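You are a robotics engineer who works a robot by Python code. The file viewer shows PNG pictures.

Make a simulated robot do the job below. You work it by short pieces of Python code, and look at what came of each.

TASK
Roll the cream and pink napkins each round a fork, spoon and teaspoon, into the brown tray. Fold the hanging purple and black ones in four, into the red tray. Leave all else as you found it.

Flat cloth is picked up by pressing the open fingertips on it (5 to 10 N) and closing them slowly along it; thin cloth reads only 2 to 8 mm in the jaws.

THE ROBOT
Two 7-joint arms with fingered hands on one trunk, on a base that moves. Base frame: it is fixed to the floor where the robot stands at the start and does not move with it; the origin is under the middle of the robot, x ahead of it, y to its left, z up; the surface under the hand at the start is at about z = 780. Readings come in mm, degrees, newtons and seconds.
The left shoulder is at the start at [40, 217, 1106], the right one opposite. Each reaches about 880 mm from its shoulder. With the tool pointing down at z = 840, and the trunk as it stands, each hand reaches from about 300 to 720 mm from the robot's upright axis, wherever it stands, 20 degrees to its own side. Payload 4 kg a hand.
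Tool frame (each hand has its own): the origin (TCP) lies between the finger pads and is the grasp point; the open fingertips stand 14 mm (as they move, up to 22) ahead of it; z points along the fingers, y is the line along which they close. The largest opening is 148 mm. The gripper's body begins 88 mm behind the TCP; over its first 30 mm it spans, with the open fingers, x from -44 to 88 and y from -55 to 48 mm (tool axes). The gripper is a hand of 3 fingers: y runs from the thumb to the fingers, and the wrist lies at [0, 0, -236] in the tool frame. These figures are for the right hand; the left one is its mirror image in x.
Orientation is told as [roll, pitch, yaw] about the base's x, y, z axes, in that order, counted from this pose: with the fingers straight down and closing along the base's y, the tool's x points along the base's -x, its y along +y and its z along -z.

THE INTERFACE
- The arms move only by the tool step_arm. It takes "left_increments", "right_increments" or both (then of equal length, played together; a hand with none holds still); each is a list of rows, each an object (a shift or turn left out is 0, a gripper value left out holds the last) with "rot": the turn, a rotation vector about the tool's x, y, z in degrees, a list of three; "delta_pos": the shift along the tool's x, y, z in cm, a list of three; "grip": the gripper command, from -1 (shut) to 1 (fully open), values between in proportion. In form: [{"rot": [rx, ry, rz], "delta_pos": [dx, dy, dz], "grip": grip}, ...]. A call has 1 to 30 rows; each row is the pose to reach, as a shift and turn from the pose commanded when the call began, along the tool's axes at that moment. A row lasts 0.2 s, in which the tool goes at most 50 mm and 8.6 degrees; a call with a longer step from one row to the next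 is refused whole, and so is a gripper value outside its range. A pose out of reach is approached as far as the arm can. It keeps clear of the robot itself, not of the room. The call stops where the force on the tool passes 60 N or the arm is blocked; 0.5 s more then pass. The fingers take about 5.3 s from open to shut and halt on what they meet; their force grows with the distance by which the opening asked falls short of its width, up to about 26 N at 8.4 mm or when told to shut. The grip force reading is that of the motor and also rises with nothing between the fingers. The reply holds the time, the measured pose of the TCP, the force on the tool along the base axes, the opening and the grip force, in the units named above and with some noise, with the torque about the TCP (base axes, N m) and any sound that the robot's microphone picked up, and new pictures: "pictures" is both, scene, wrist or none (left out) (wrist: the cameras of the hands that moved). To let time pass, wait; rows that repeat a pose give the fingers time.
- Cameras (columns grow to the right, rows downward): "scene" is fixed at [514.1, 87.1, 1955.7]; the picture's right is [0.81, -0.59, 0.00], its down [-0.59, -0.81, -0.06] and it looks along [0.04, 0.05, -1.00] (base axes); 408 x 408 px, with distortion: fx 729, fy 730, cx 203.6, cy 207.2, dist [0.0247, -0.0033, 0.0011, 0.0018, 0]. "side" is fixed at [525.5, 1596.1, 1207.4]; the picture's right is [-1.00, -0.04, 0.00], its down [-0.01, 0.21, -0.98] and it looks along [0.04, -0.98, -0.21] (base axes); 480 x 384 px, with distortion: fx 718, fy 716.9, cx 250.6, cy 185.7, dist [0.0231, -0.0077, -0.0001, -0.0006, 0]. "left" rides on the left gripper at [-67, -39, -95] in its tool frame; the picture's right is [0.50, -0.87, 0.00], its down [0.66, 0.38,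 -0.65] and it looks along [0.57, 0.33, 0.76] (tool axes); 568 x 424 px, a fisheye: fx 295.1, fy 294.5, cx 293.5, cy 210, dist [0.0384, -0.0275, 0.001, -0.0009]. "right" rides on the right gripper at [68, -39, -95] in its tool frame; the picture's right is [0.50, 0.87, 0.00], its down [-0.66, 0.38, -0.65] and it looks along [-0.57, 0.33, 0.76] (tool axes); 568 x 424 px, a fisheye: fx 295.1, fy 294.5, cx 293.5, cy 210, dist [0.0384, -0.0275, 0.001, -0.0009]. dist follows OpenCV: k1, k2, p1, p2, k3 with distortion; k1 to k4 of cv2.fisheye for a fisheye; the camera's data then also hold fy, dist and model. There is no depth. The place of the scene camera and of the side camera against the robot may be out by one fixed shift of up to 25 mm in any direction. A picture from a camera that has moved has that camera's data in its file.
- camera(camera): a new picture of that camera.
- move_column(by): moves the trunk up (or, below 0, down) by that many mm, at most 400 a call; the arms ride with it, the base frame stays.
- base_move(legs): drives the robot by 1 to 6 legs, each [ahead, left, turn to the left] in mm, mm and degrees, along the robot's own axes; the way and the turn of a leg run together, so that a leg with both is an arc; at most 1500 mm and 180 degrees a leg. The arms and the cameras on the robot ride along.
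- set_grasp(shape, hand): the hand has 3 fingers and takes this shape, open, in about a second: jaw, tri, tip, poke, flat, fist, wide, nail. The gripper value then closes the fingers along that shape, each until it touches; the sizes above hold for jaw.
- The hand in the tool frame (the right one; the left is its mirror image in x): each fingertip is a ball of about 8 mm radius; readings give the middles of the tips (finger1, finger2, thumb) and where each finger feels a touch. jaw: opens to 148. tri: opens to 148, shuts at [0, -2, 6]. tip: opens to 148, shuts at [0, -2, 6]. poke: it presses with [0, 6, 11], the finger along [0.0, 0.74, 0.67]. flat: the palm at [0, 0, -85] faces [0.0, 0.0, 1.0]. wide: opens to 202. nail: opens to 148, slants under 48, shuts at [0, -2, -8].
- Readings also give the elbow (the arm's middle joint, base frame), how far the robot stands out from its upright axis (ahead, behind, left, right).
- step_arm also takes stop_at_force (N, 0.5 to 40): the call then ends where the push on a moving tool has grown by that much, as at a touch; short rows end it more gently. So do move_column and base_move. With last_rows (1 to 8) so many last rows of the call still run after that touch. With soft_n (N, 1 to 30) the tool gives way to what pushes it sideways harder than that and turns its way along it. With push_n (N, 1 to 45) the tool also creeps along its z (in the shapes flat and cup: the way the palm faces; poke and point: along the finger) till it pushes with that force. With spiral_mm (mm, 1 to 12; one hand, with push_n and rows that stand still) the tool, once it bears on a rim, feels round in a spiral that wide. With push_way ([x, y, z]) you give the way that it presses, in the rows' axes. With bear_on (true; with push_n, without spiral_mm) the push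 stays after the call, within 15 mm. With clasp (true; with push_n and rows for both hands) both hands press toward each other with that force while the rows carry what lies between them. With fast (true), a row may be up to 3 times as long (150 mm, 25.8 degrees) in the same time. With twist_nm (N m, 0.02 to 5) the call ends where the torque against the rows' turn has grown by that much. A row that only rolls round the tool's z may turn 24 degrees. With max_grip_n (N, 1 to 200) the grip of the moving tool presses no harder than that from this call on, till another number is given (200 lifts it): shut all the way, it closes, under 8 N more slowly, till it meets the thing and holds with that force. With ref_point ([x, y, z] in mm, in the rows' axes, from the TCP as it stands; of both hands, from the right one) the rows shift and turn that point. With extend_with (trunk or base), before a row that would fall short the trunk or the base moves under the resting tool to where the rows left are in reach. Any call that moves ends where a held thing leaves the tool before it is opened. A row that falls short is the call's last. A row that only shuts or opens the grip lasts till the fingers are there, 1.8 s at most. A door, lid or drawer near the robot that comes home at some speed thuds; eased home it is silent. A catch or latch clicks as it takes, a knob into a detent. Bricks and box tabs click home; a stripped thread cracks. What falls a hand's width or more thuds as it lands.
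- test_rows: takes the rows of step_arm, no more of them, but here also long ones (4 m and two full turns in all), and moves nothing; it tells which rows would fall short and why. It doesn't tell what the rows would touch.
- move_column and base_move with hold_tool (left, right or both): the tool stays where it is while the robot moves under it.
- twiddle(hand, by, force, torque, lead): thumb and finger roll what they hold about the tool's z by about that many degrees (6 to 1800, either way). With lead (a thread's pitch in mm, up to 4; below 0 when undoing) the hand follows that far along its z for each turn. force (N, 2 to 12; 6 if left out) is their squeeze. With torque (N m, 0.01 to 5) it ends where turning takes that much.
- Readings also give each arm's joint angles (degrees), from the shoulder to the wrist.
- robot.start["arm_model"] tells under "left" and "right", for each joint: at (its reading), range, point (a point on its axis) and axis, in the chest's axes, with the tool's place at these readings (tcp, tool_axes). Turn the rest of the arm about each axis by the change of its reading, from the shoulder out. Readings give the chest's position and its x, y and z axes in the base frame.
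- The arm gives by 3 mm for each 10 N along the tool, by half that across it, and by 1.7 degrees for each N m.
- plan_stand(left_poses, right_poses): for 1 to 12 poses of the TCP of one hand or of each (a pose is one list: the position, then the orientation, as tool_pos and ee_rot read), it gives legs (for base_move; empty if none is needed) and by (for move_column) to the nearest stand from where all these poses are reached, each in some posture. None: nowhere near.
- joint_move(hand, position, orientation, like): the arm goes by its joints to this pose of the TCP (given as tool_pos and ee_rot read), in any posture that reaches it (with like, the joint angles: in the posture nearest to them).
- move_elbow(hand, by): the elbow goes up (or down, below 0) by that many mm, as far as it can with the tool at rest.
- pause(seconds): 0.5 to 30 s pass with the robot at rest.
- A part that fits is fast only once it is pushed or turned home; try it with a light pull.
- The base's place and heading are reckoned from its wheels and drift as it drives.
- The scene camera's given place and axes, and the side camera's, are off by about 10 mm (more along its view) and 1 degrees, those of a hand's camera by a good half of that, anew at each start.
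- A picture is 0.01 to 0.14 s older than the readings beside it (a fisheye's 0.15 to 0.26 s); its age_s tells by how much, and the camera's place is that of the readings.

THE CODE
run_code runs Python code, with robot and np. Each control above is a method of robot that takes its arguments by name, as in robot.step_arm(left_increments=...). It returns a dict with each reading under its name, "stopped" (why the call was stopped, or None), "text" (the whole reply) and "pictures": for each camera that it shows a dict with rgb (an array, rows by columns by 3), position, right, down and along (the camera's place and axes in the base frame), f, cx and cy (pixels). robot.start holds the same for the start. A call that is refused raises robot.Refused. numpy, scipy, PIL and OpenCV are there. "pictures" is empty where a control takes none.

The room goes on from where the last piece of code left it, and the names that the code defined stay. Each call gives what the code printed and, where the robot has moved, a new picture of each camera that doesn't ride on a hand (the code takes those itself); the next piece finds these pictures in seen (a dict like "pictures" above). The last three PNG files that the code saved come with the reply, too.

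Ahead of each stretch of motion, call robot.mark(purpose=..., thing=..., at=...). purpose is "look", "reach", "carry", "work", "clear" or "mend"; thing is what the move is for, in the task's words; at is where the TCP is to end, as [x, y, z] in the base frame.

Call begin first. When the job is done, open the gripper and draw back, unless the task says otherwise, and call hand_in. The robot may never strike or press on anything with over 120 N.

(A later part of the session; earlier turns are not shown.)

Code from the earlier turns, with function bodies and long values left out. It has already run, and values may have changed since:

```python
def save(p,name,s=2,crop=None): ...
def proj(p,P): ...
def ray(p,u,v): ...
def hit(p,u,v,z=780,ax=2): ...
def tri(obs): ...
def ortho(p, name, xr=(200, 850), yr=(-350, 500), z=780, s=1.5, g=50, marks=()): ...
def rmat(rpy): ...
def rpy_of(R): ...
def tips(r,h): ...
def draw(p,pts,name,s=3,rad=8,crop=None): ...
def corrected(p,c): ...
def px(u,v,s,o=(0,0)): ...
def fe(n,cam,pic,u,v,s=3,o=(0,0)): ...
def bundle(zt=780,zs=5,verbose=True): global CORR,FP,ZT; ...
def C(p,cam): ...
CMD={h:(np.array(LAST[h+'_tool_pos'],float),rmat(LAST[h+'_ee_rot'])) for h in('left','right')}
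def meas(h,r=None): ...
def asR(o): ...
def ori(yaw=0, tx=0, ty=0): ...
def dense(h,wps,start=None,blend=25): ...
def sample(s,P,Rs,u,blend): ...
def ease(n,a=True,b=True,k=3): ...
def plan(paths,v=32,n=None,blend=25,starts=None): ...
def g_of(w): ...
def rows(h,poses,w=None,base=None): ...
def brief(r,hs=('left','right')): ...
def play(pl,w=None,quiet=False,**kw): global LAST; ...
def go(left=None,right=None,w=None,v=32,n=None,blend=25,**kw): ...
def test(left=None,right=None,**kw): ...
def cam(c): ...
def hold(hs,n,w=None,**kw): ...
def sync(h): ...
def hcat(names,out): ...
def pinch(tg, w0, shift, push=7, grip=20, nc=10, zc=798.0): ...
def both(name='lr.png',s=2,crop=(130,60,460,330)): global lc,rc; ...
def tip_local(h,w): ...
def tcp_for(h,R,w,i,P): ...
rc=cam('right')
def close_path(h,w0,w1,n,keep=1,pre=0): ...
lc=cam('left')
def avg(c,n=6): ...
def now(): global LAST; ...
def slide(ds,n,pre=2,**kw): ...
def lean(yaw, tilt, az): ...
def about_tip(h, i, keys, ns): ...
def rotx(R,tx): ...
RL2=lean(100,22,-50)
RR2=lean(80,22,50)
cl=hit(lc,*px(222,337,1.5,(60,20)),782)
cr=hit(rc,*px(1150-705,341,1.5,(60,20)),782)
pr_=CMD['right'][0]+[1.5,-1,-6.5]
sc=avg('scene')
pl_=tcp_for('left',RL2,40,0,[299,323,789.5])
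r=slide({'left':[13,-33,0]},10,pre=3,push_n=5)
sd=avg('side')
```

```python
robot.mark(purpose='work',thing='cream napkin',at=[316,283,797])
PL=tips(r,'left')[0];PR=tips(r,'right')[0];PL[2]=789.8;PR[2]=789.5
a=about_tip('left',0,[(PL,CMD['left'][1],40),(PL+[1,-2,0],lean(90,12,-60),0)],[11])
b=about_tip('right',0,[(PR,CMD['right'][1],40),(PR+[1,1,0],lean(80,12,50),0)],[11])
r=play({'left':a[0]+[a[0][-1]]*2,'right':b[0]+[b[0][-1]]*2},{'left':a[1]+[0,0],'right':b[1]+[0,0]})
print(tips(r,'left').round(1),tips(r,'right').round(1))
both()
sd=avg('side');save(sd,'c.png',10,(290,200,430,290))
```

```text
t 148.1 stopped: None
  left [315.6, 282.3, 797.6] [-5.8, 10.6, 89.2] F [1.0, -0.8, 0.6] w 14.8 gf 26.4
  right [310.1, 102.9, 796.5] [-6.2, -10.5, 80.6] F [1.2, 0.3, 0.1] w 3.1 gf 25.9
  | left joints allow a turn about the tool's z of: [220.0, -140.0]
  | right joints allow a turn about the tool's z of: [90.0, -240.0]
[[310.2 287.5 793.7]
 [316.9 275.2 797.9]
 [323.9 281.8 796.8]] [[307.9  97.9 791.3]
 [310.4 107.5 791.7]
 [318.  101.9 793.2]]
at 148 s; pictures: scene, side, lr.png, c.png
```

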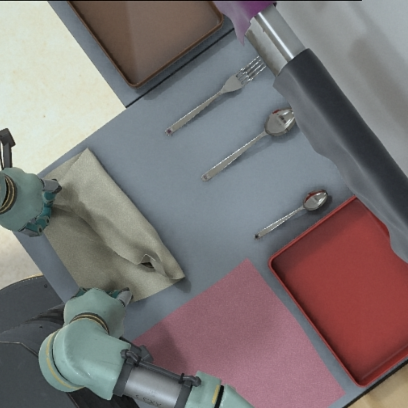

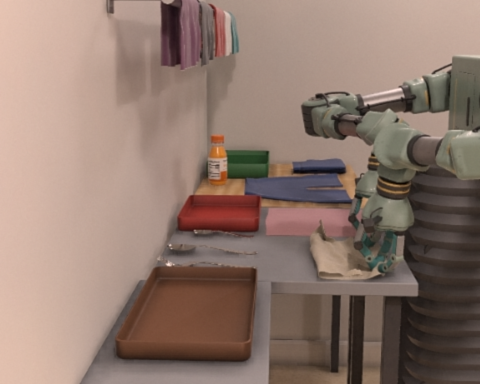

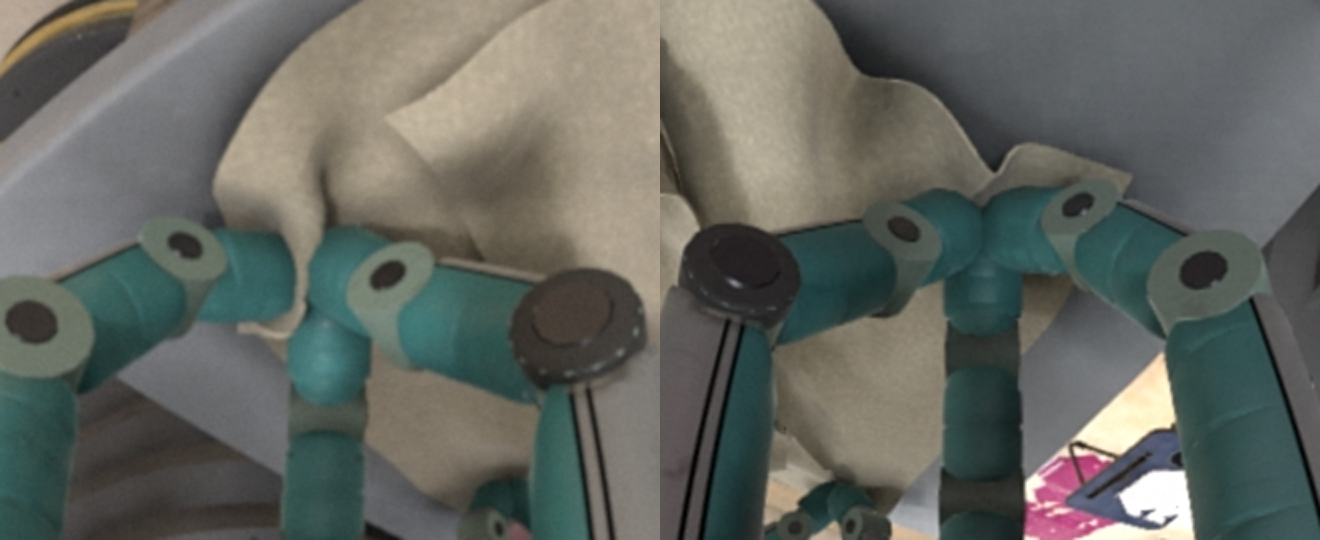

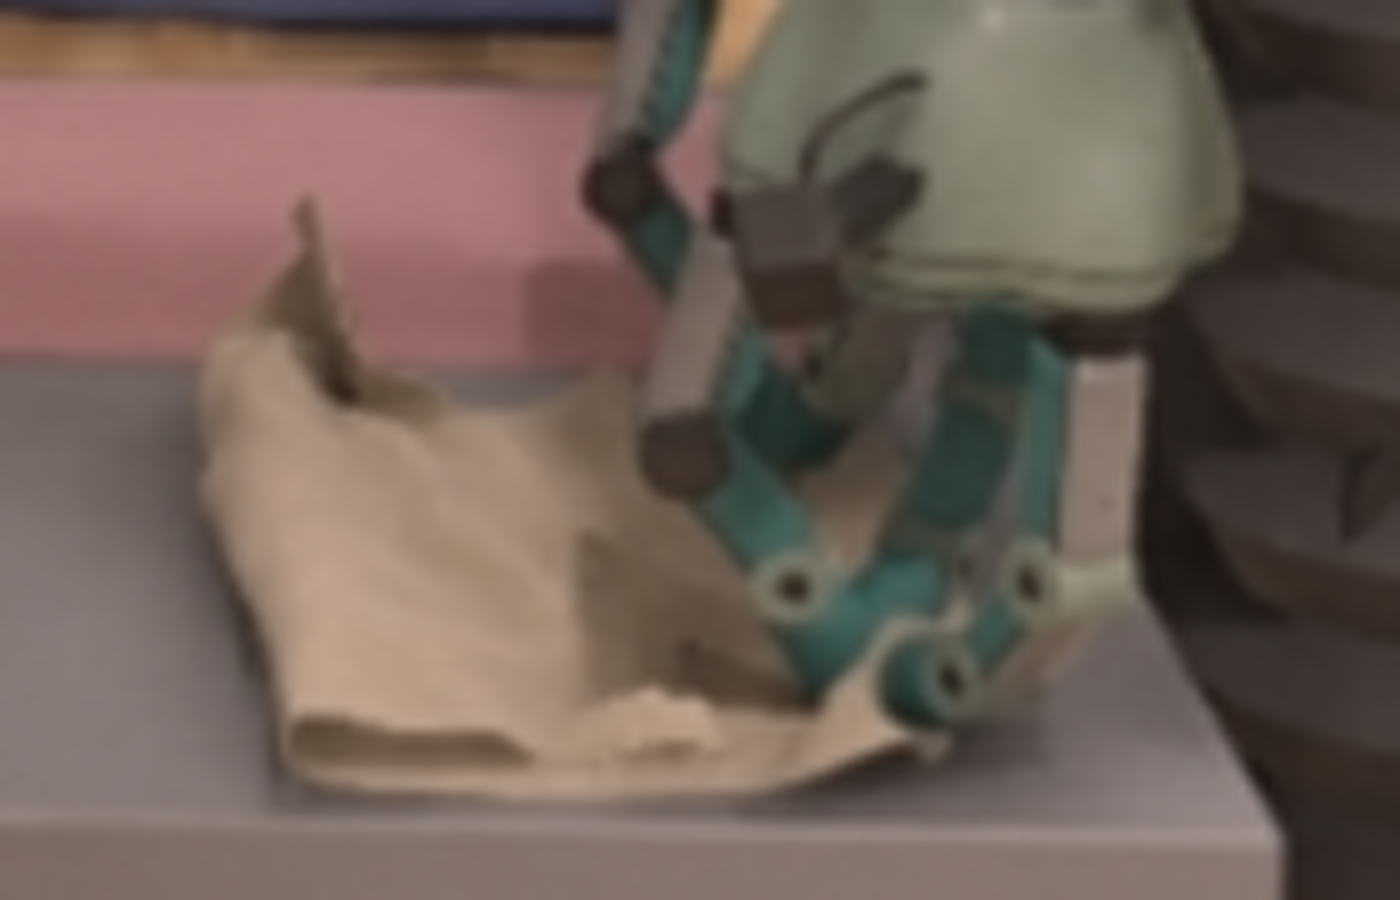

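```python
RLa=CMD['left'][1];RRa=CMD['right'][1]
robot.mark(purpose='work',thing='cream napkin',at=[322,282,820])
r=go(left=[([322,282,820],RLa)],right=[([316,103,820],RRa)],v=8)
both()
sd=avg('side');save(sd,'c.png',10,(290,200,430,290))
```

```text
t 149.1 stopped: stopped in row 3 (right hand): the held thing left the tool; the commanded pose is now the measured one
  left [318.2, 282.1, 807.4] [-5.8, 10.6, 89.3] F [-0.3, -0.1, 0.0] w 14.8 gf 26.0
  right [312.8, 103.0, 806.2] [-6.2, -10.6, 80.6] F [0.8, 0.0, -0.8] w 0.0 gf 0.1
  | left joints allow a turn about the tool's z of: [220.0, -140.0]
  | right joints allow a turn about the tool's z of: [90.0, -260.0]
  | stopped in row 3 (right hand): the held thing left the tool; the commanded pose is now the measured one
at 152 s; pictures: scene, side, lr.png, c.png
```

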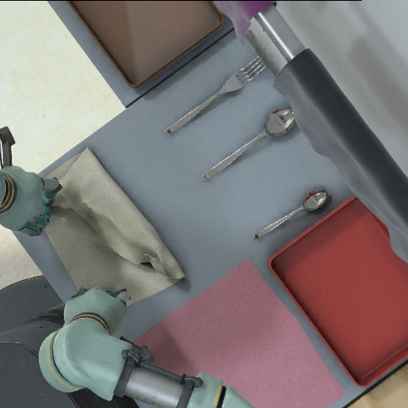

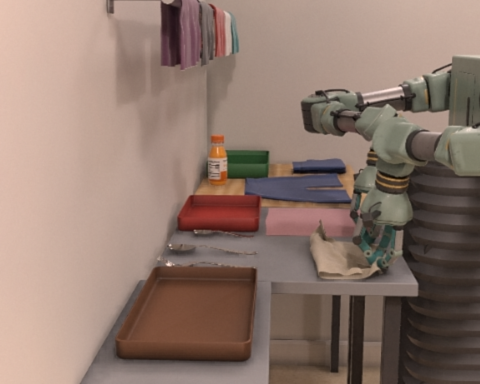

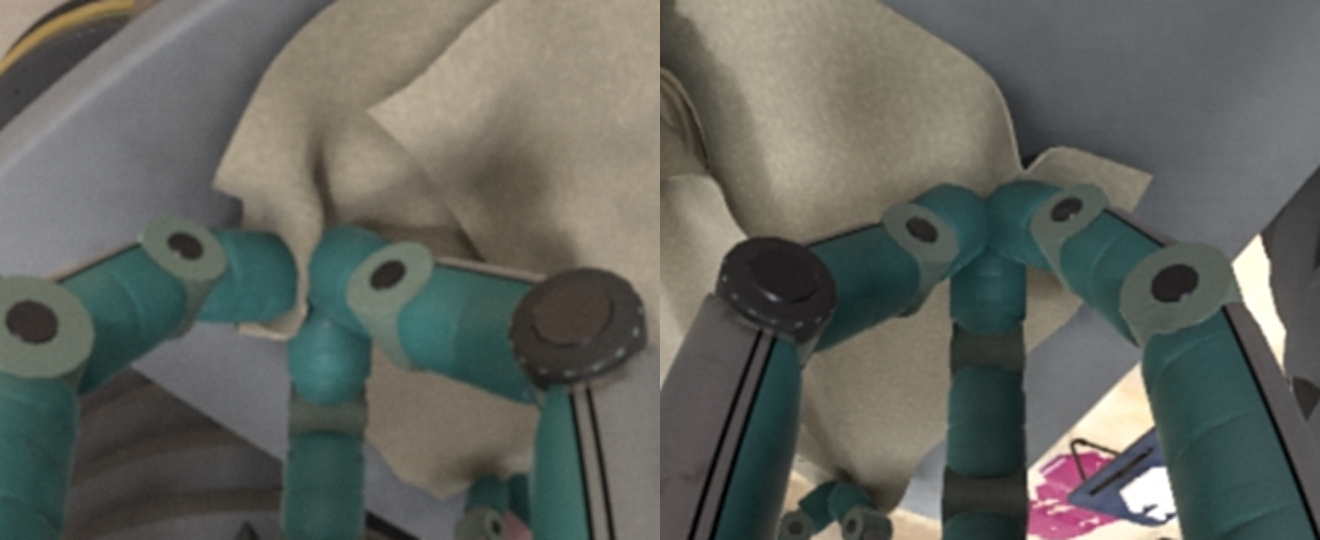

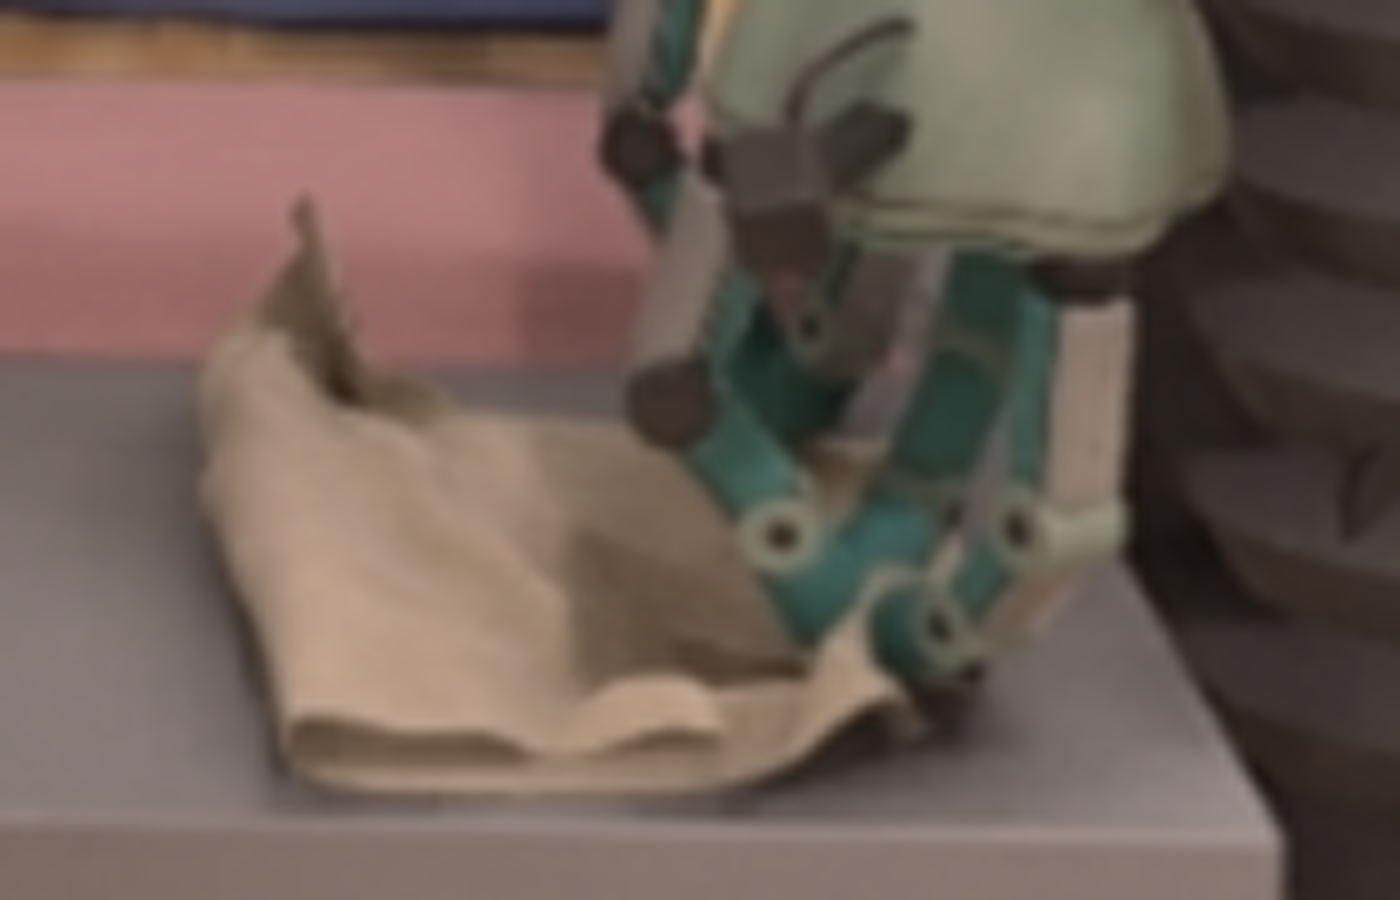

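```python
ortho(rc,'o2.png',xr=(250,420),yr=(20,200),s=5,g=10,z=784,marks=tips(r,'right'))
save(rc,'r.png',2)
sc=avg('scene');ortho(sc,'o3.png',xr=(240,520),yr=(0,360),s=3,g=20,z=790)
```

```text
at 156 s; pictures: o2.png, r.png, o3.png
```

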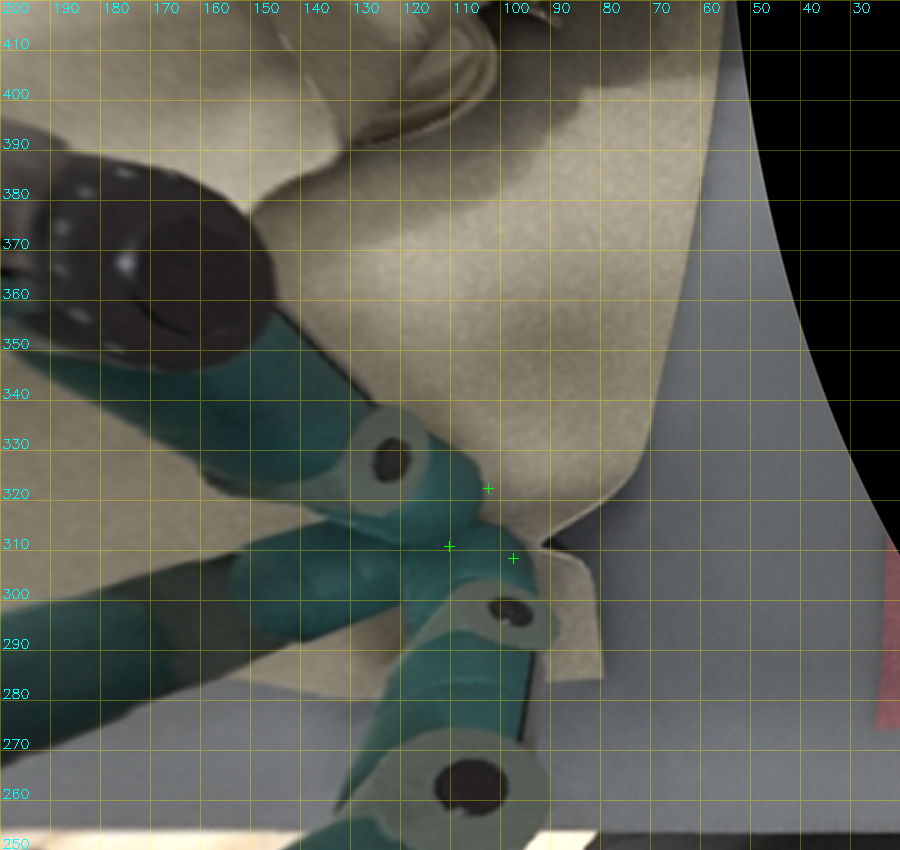

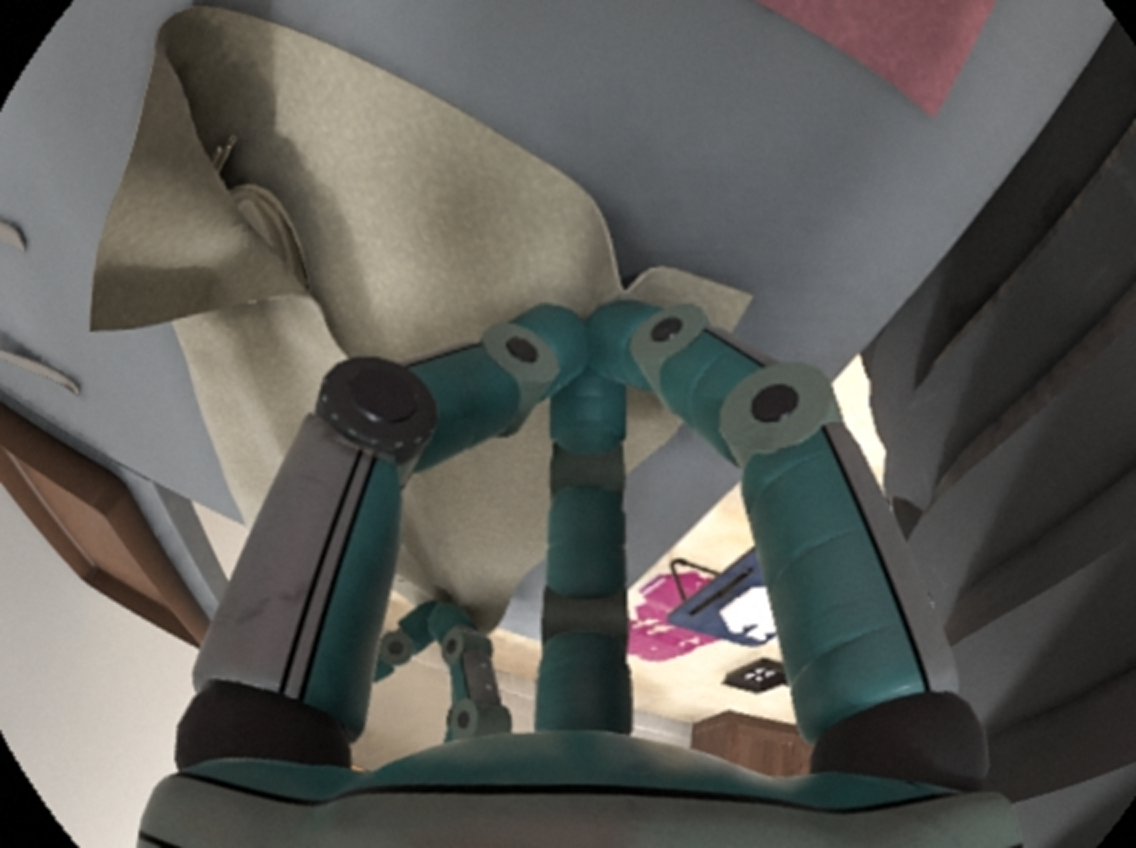

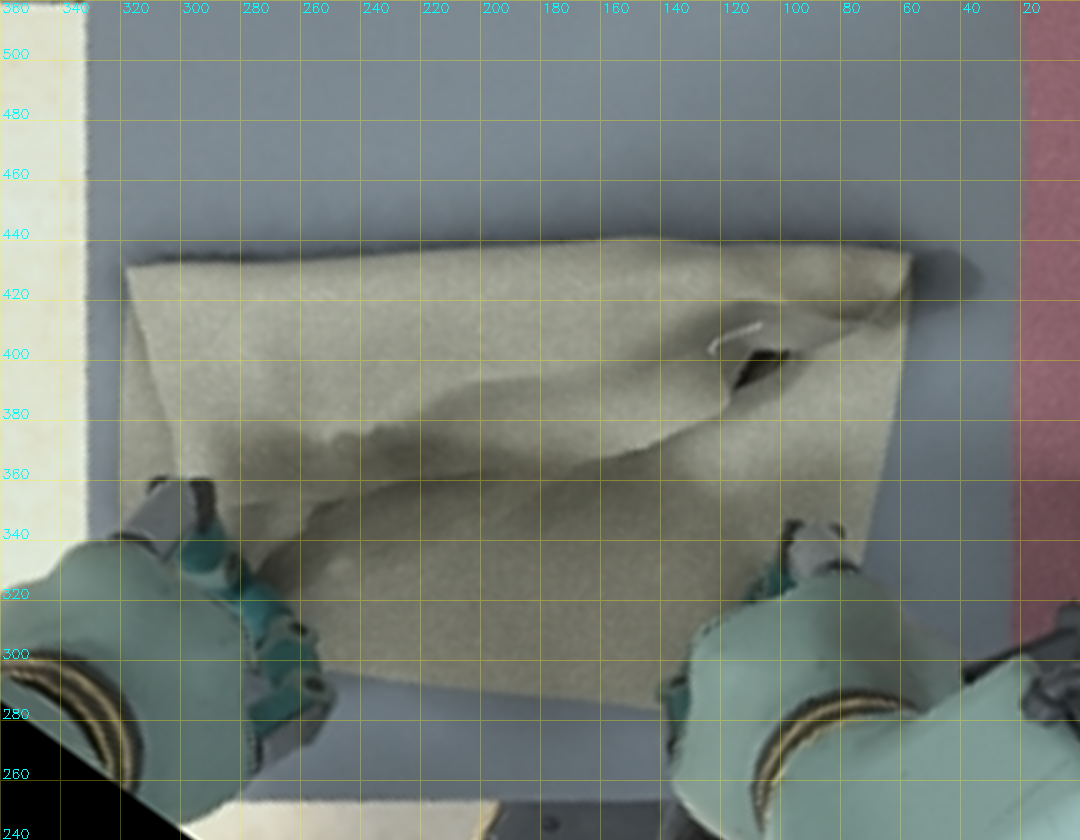

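```python
RR3=lean(68,22,38)
pr_=tcp_for('right',RR3,40,0,[288,86,796])
Rr=[(CMD['right'][0]+[0,0,12],RRa),(pr_+[0,0,8],RR3),(pr_,RR3)]
t=test(right=Rr+[(pr_+[0,0,-7],RR3),(pr_+[22,17,-7],RR3)]);assert t.startswith('every')
robot.mark(purpose='mend',thing='cream napkin',at=pr_.tolist())
pl=plan({'right':Rr},v=18,blend=6);n=len(pl['right'])
r=play(pl,w={'right':[0]+[40]*(n-1)})
rc=cam('right');ortho(rc,'o2.png',xr=(250,420),yr=(20,200),s=5,g=10,z=783,marks=tips(r,'right'))
save(rc,'r.png',2)
```

```text
every row is in reach
right fingertips at the last pose, as now bent (base frame): [[326.0, 115.0, 795.0], [329.0, 125.0, 798.0], [335.0, 117.0, 800.0]]
t 160.7 stopped: None
  right [306.6, 100.4, 811.7] [-11.5, -18.9, 70.1] F [1.5, 0.4, -0.3] w 40.8 gf 0.0
  | right joints allow a turn about the tool's z of: [60.0, -160.0]
at 161 s; pictures: scene, side, o2.png, r.png
```

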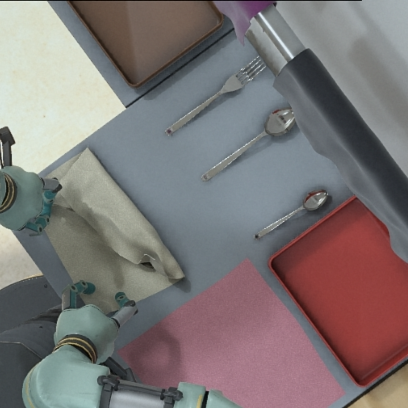

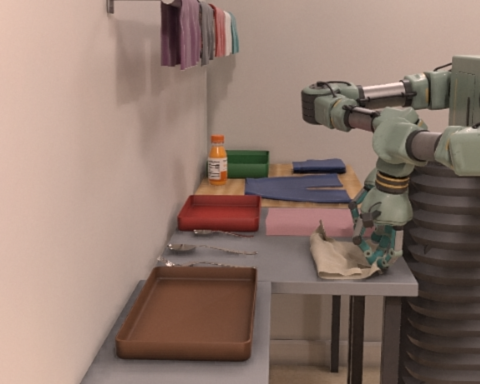

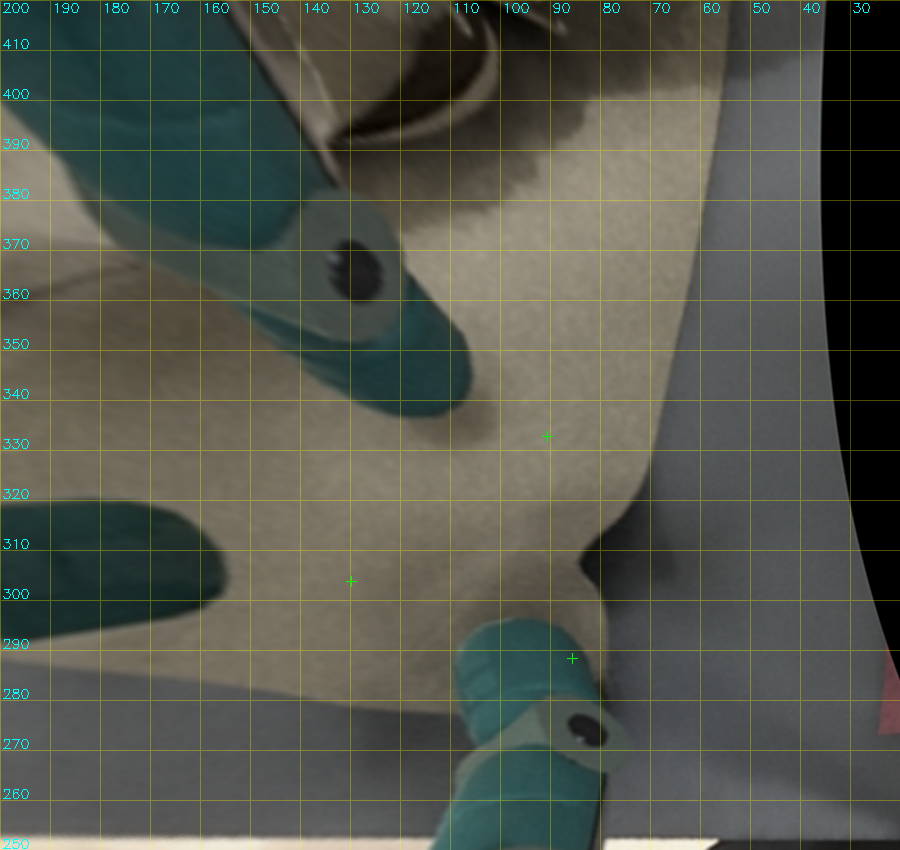

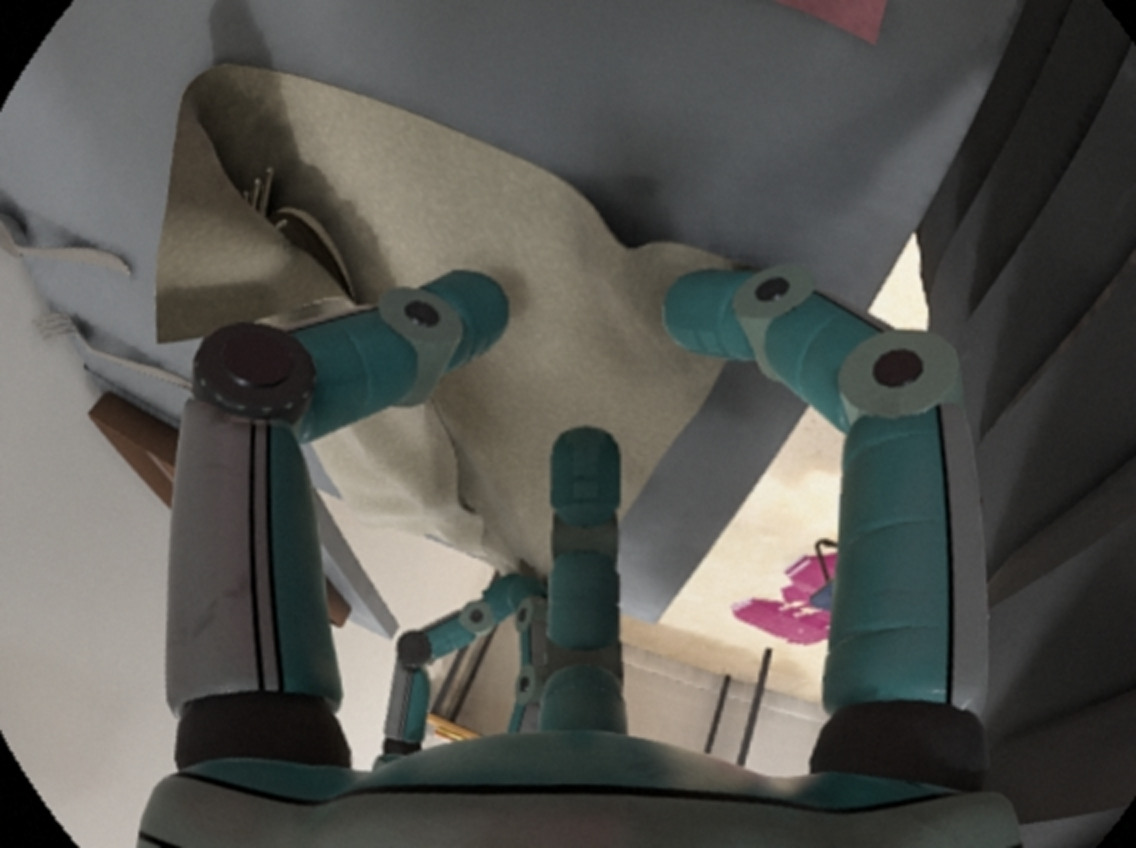

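```python
pr_=tcp_for('right',RR3,40,0,[283,86,789])
r=go(right=[(pr_+[0,0,4],RR3),(pr_,RR3)],n=4,blend=3,quiet=True)
r=slide({'right':[28,13,0]},9,pre=3,push_n=5)
print(tips(r,'right').round(1))
rc=cam('right');save(rc,'r.png',2)
sd=avg('side',3);save(sd,'c.png',10,(290,200,430,290))
```

```text
t 165.2 stopped: None
  right [329.7, 113.3, 805.3] [-11.4, -18.8, 70.1] F [1.1, -0.3, 1.8] w 41.3 gf 0.1
  | right joints allow a turn about the tool's z of: [60.0, -160.0]
[[311.2  96.9 788.9]
 [326.8 142.8 805.3]
 [355.8 103.5 806.5]]
at 166 s; pictures: scene, side, r.png, c.png
```

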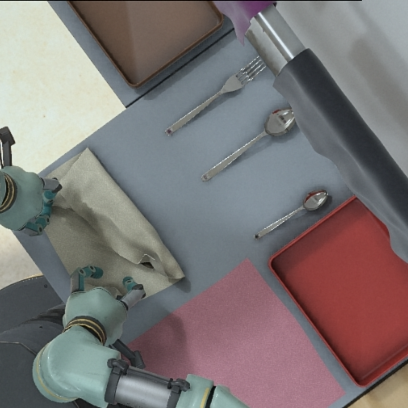

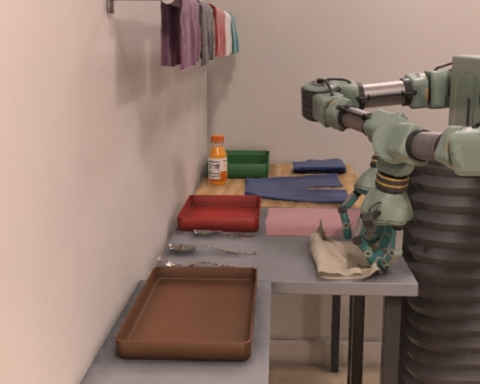

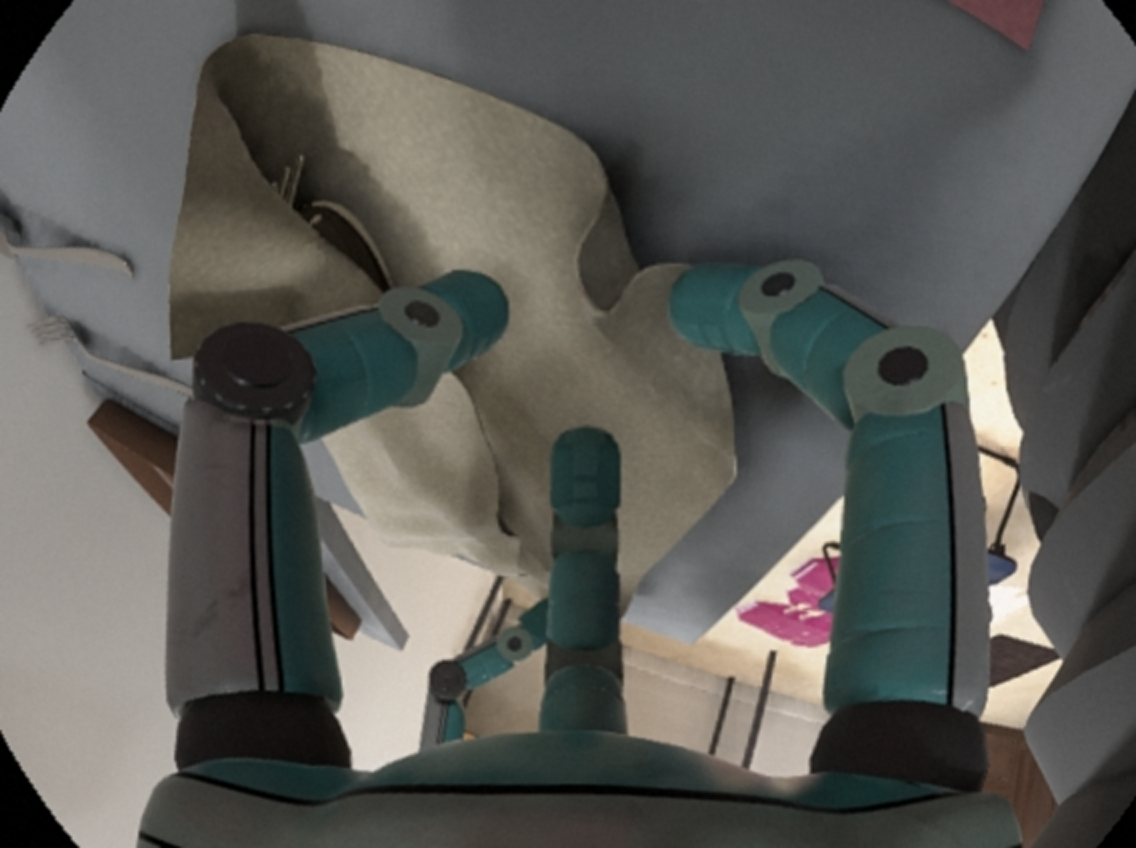

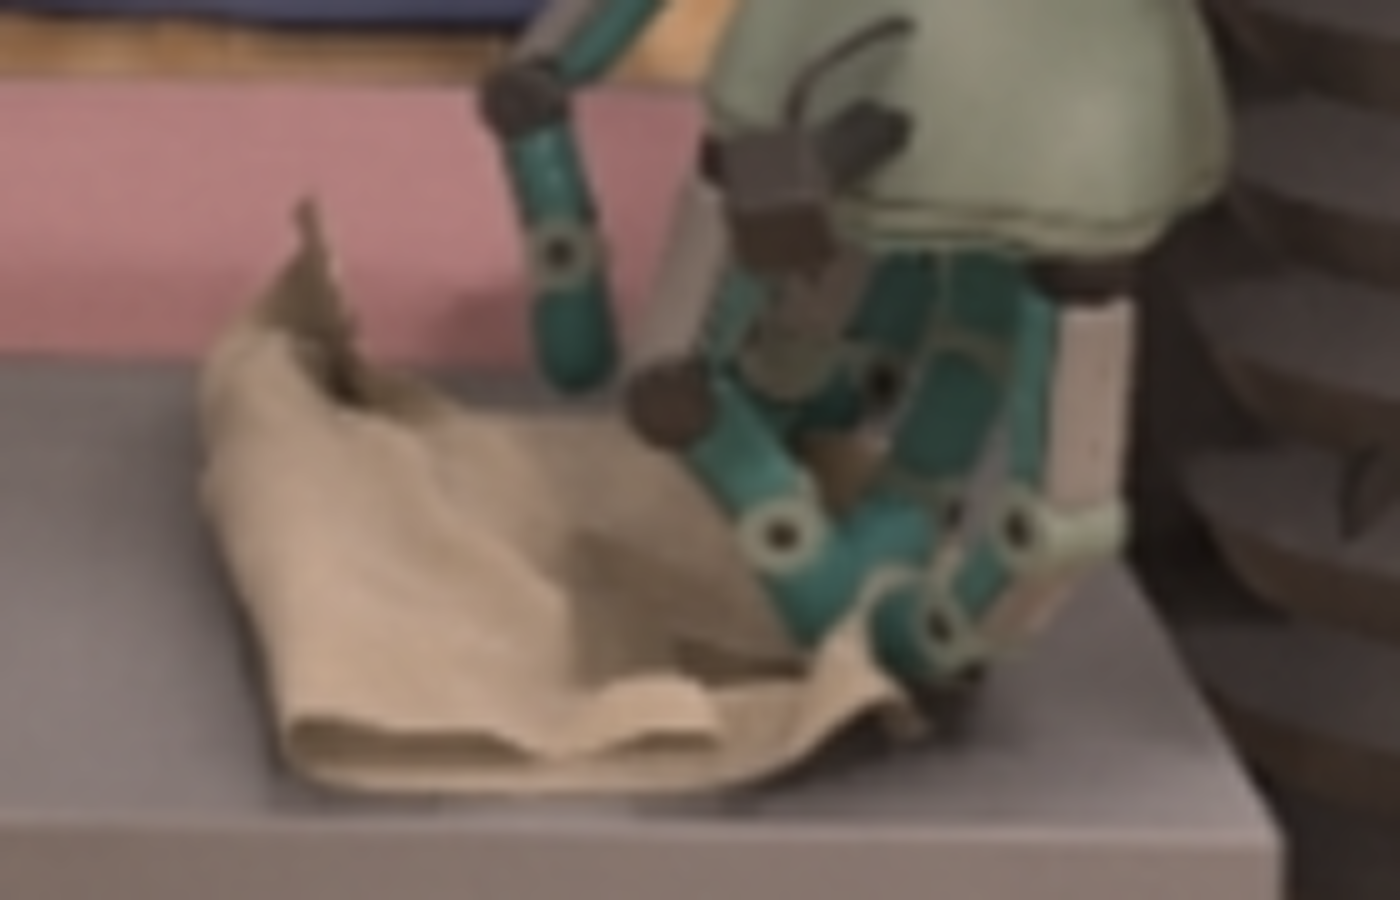

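```python
robot.mark(purpose='work',thing='cream napkin',at=[320,104,797])
PR=tips(r,'right')[0];PR[2]=789.5
b=about_tip('right',0,[(PR,CMD['right'][1],41),(PR+[1,1,0],lean(68,12,38),32),(PR+[3,3,0],lean(68,9,38),0)],[3,8])
r=play({'right':b[0]+[b[0][-1]]*2},{'right':b[1]+[0,0]})
print(tips(r,'right').round(1))
both()
```

```text
t 168.6 stopped: None
  right [319.3, 104.2, 795.8] [-4.8, -8.0, 68.1] F [1.0, 0.2, 0.5] w 17.2 gf 26.5
  | right joints allow a turn about the tool's z of: [80.0, -270.0]
[[314.7  98.7 793.9]
 [319.9 111.3 796. ]
 [328.1  99.9 794. ]]
at 169 s; pictures: scene, side, lr.png
```

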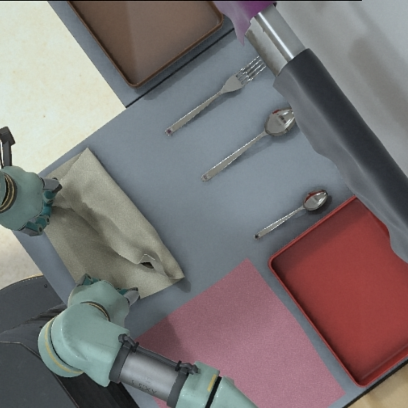

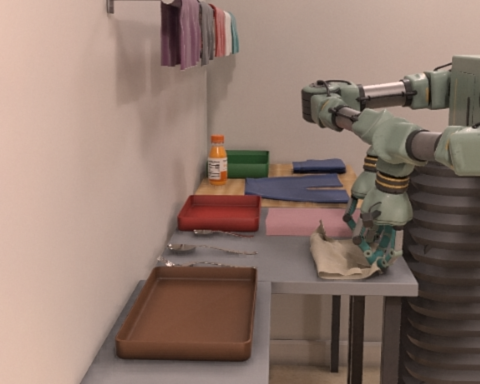

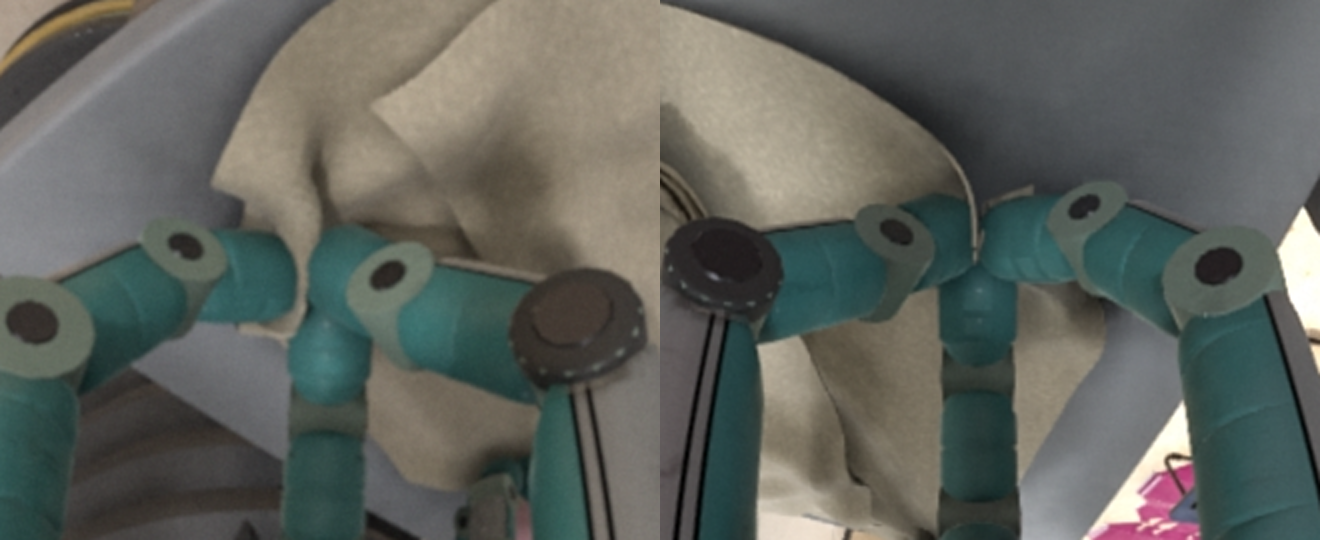

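```python
RLa=CMD['left'][1];RRa=CMD['right'][1]
robot.mark(purpose='work',thing='cream napkin',at=[388,283,862])
r=go(left=[([325,282,822],RLa),([350,283,850],rotx(RLa,-6)),([388,283,862],rotx(RLa,-12))],
     right=[([325,103,826],RRa),([355,101,860],rotx(RRa,-6)),([398,100,874],rotx(RRa,-12))],v=14,blend=8)
both(crop=(60,20,530,380),s=1.5)
sd=avg('side',3);save(sd,'c.png',10,(280,190,420,290))
```

```text
t 172.1 stopped: None
  left [388.2, 282.7, 861.6] [6.1, 10.4, 91.4] F [-0.3, -1.0, -0.1] w 14.8 gf 26.0
  right [397.7, 100.1, 873.6] [6.5, -3.7, 67.0] F [-0.5, 1.1, 0.0] w 16.9 gf 25.8
  | left joints allow a turn about the tool's z of: [190.0, -180.0]
  | right joints allow a turn about the tool's z of: [110.0, -260.0]
at 174 s; pictures: scene, side, lr.png, c.png
```

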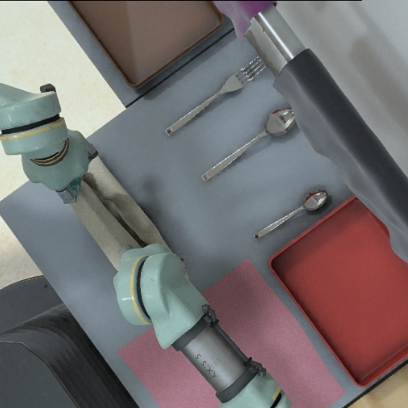

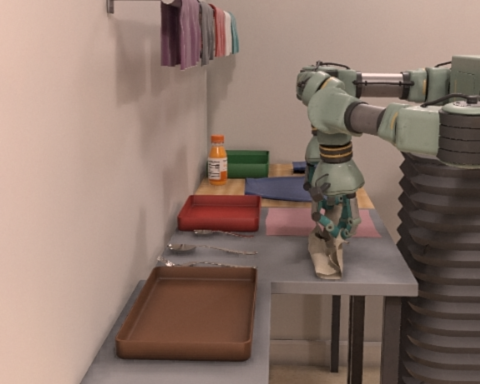

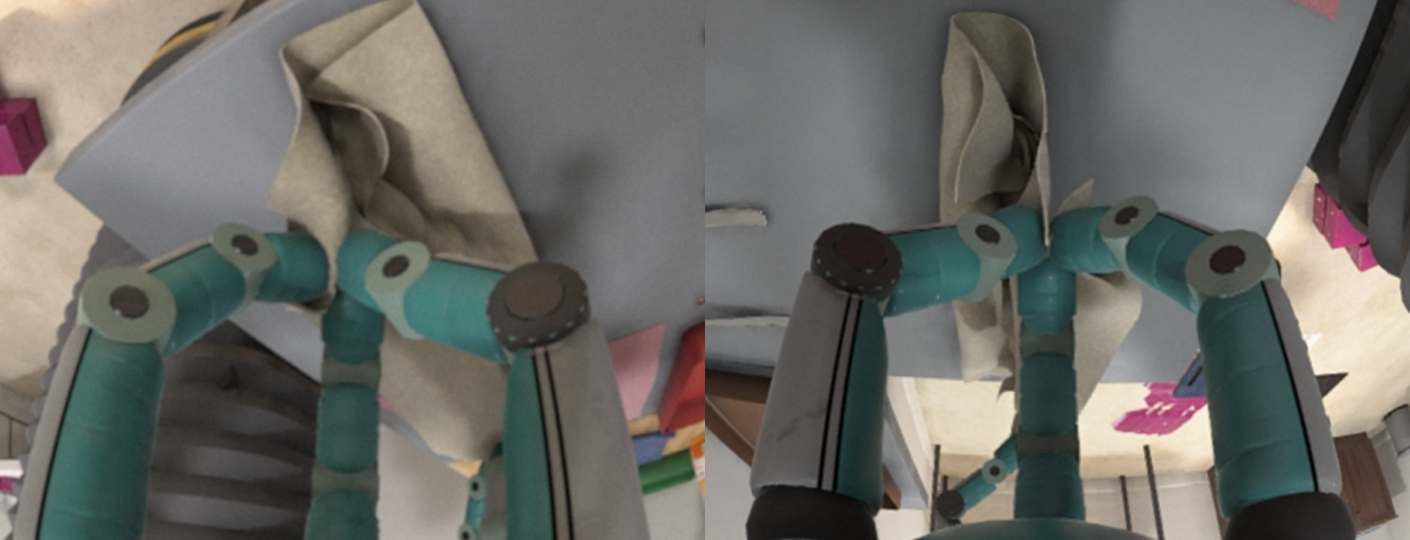

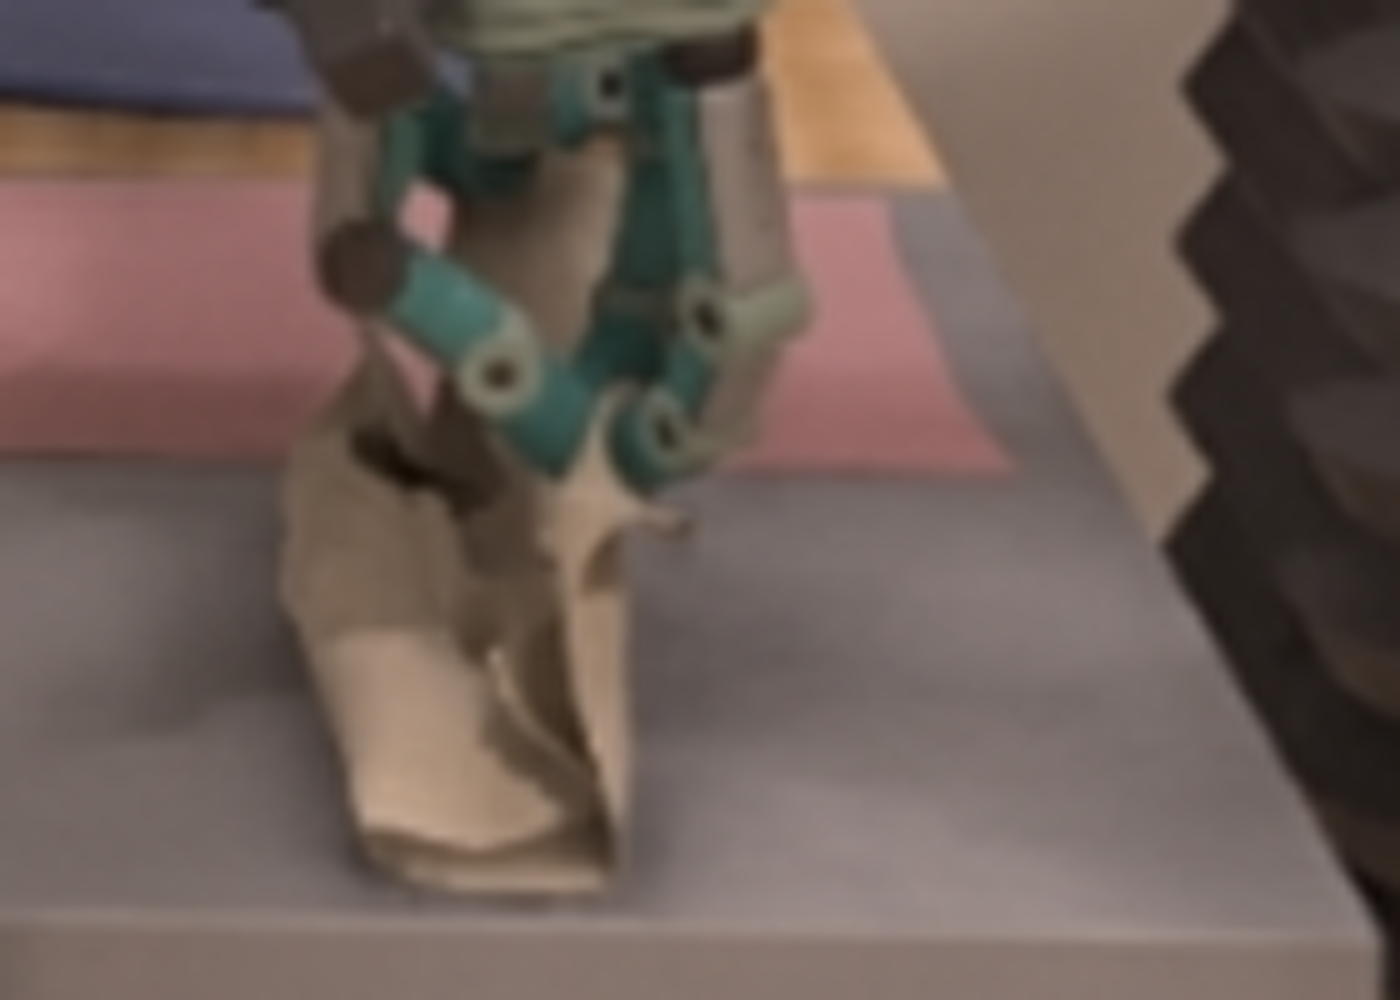

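```python
robot.mark(purpose='work',thing='cream napkin',at=[458,283,806])
r=go(left=[([420,283,852],rotx(RLa,-18)),([447,283,828],rotx(RLa,-26)),([458,283,806],rotx(RLa,-32))],
     right=[([430,100,864],rotx(RRa,-18)),([456,100,834],rotx(RRa,-26)),([466,100,808],rotx(RRa,-32))],v=13,blend=8)
both(crop=(60,20,530,380),s=1.5)
sd=avg('side',3);save(sd,'c.png',10,(260,190,400,290))
sc=avg('scene',3);ortho(sc,'o3.png',xr=(300,540),yr=(0,360),s=3,g=20,z=800)
```

```text
t 177.5 stopped: None
  left [458.2, 282.8, 806.1] [26.7, 9.1, 95.0] F [0.1, -1.0, -0.2] w 14.8 gf 26.1
  right [466.4, 99.6, 807.5] [24.7, 4.6, 67.2] F [-1.2, 0.7, 0.9] w 16.6 gf 25.9
  | left joints allow a turn about the tool's z of: [170.0, -200.0]
  | right joints allow a turn about the tool's z of: [130.0, -220.0]
at 177 s; pictures: scene, side, lr.png, c.png, o3.png
```

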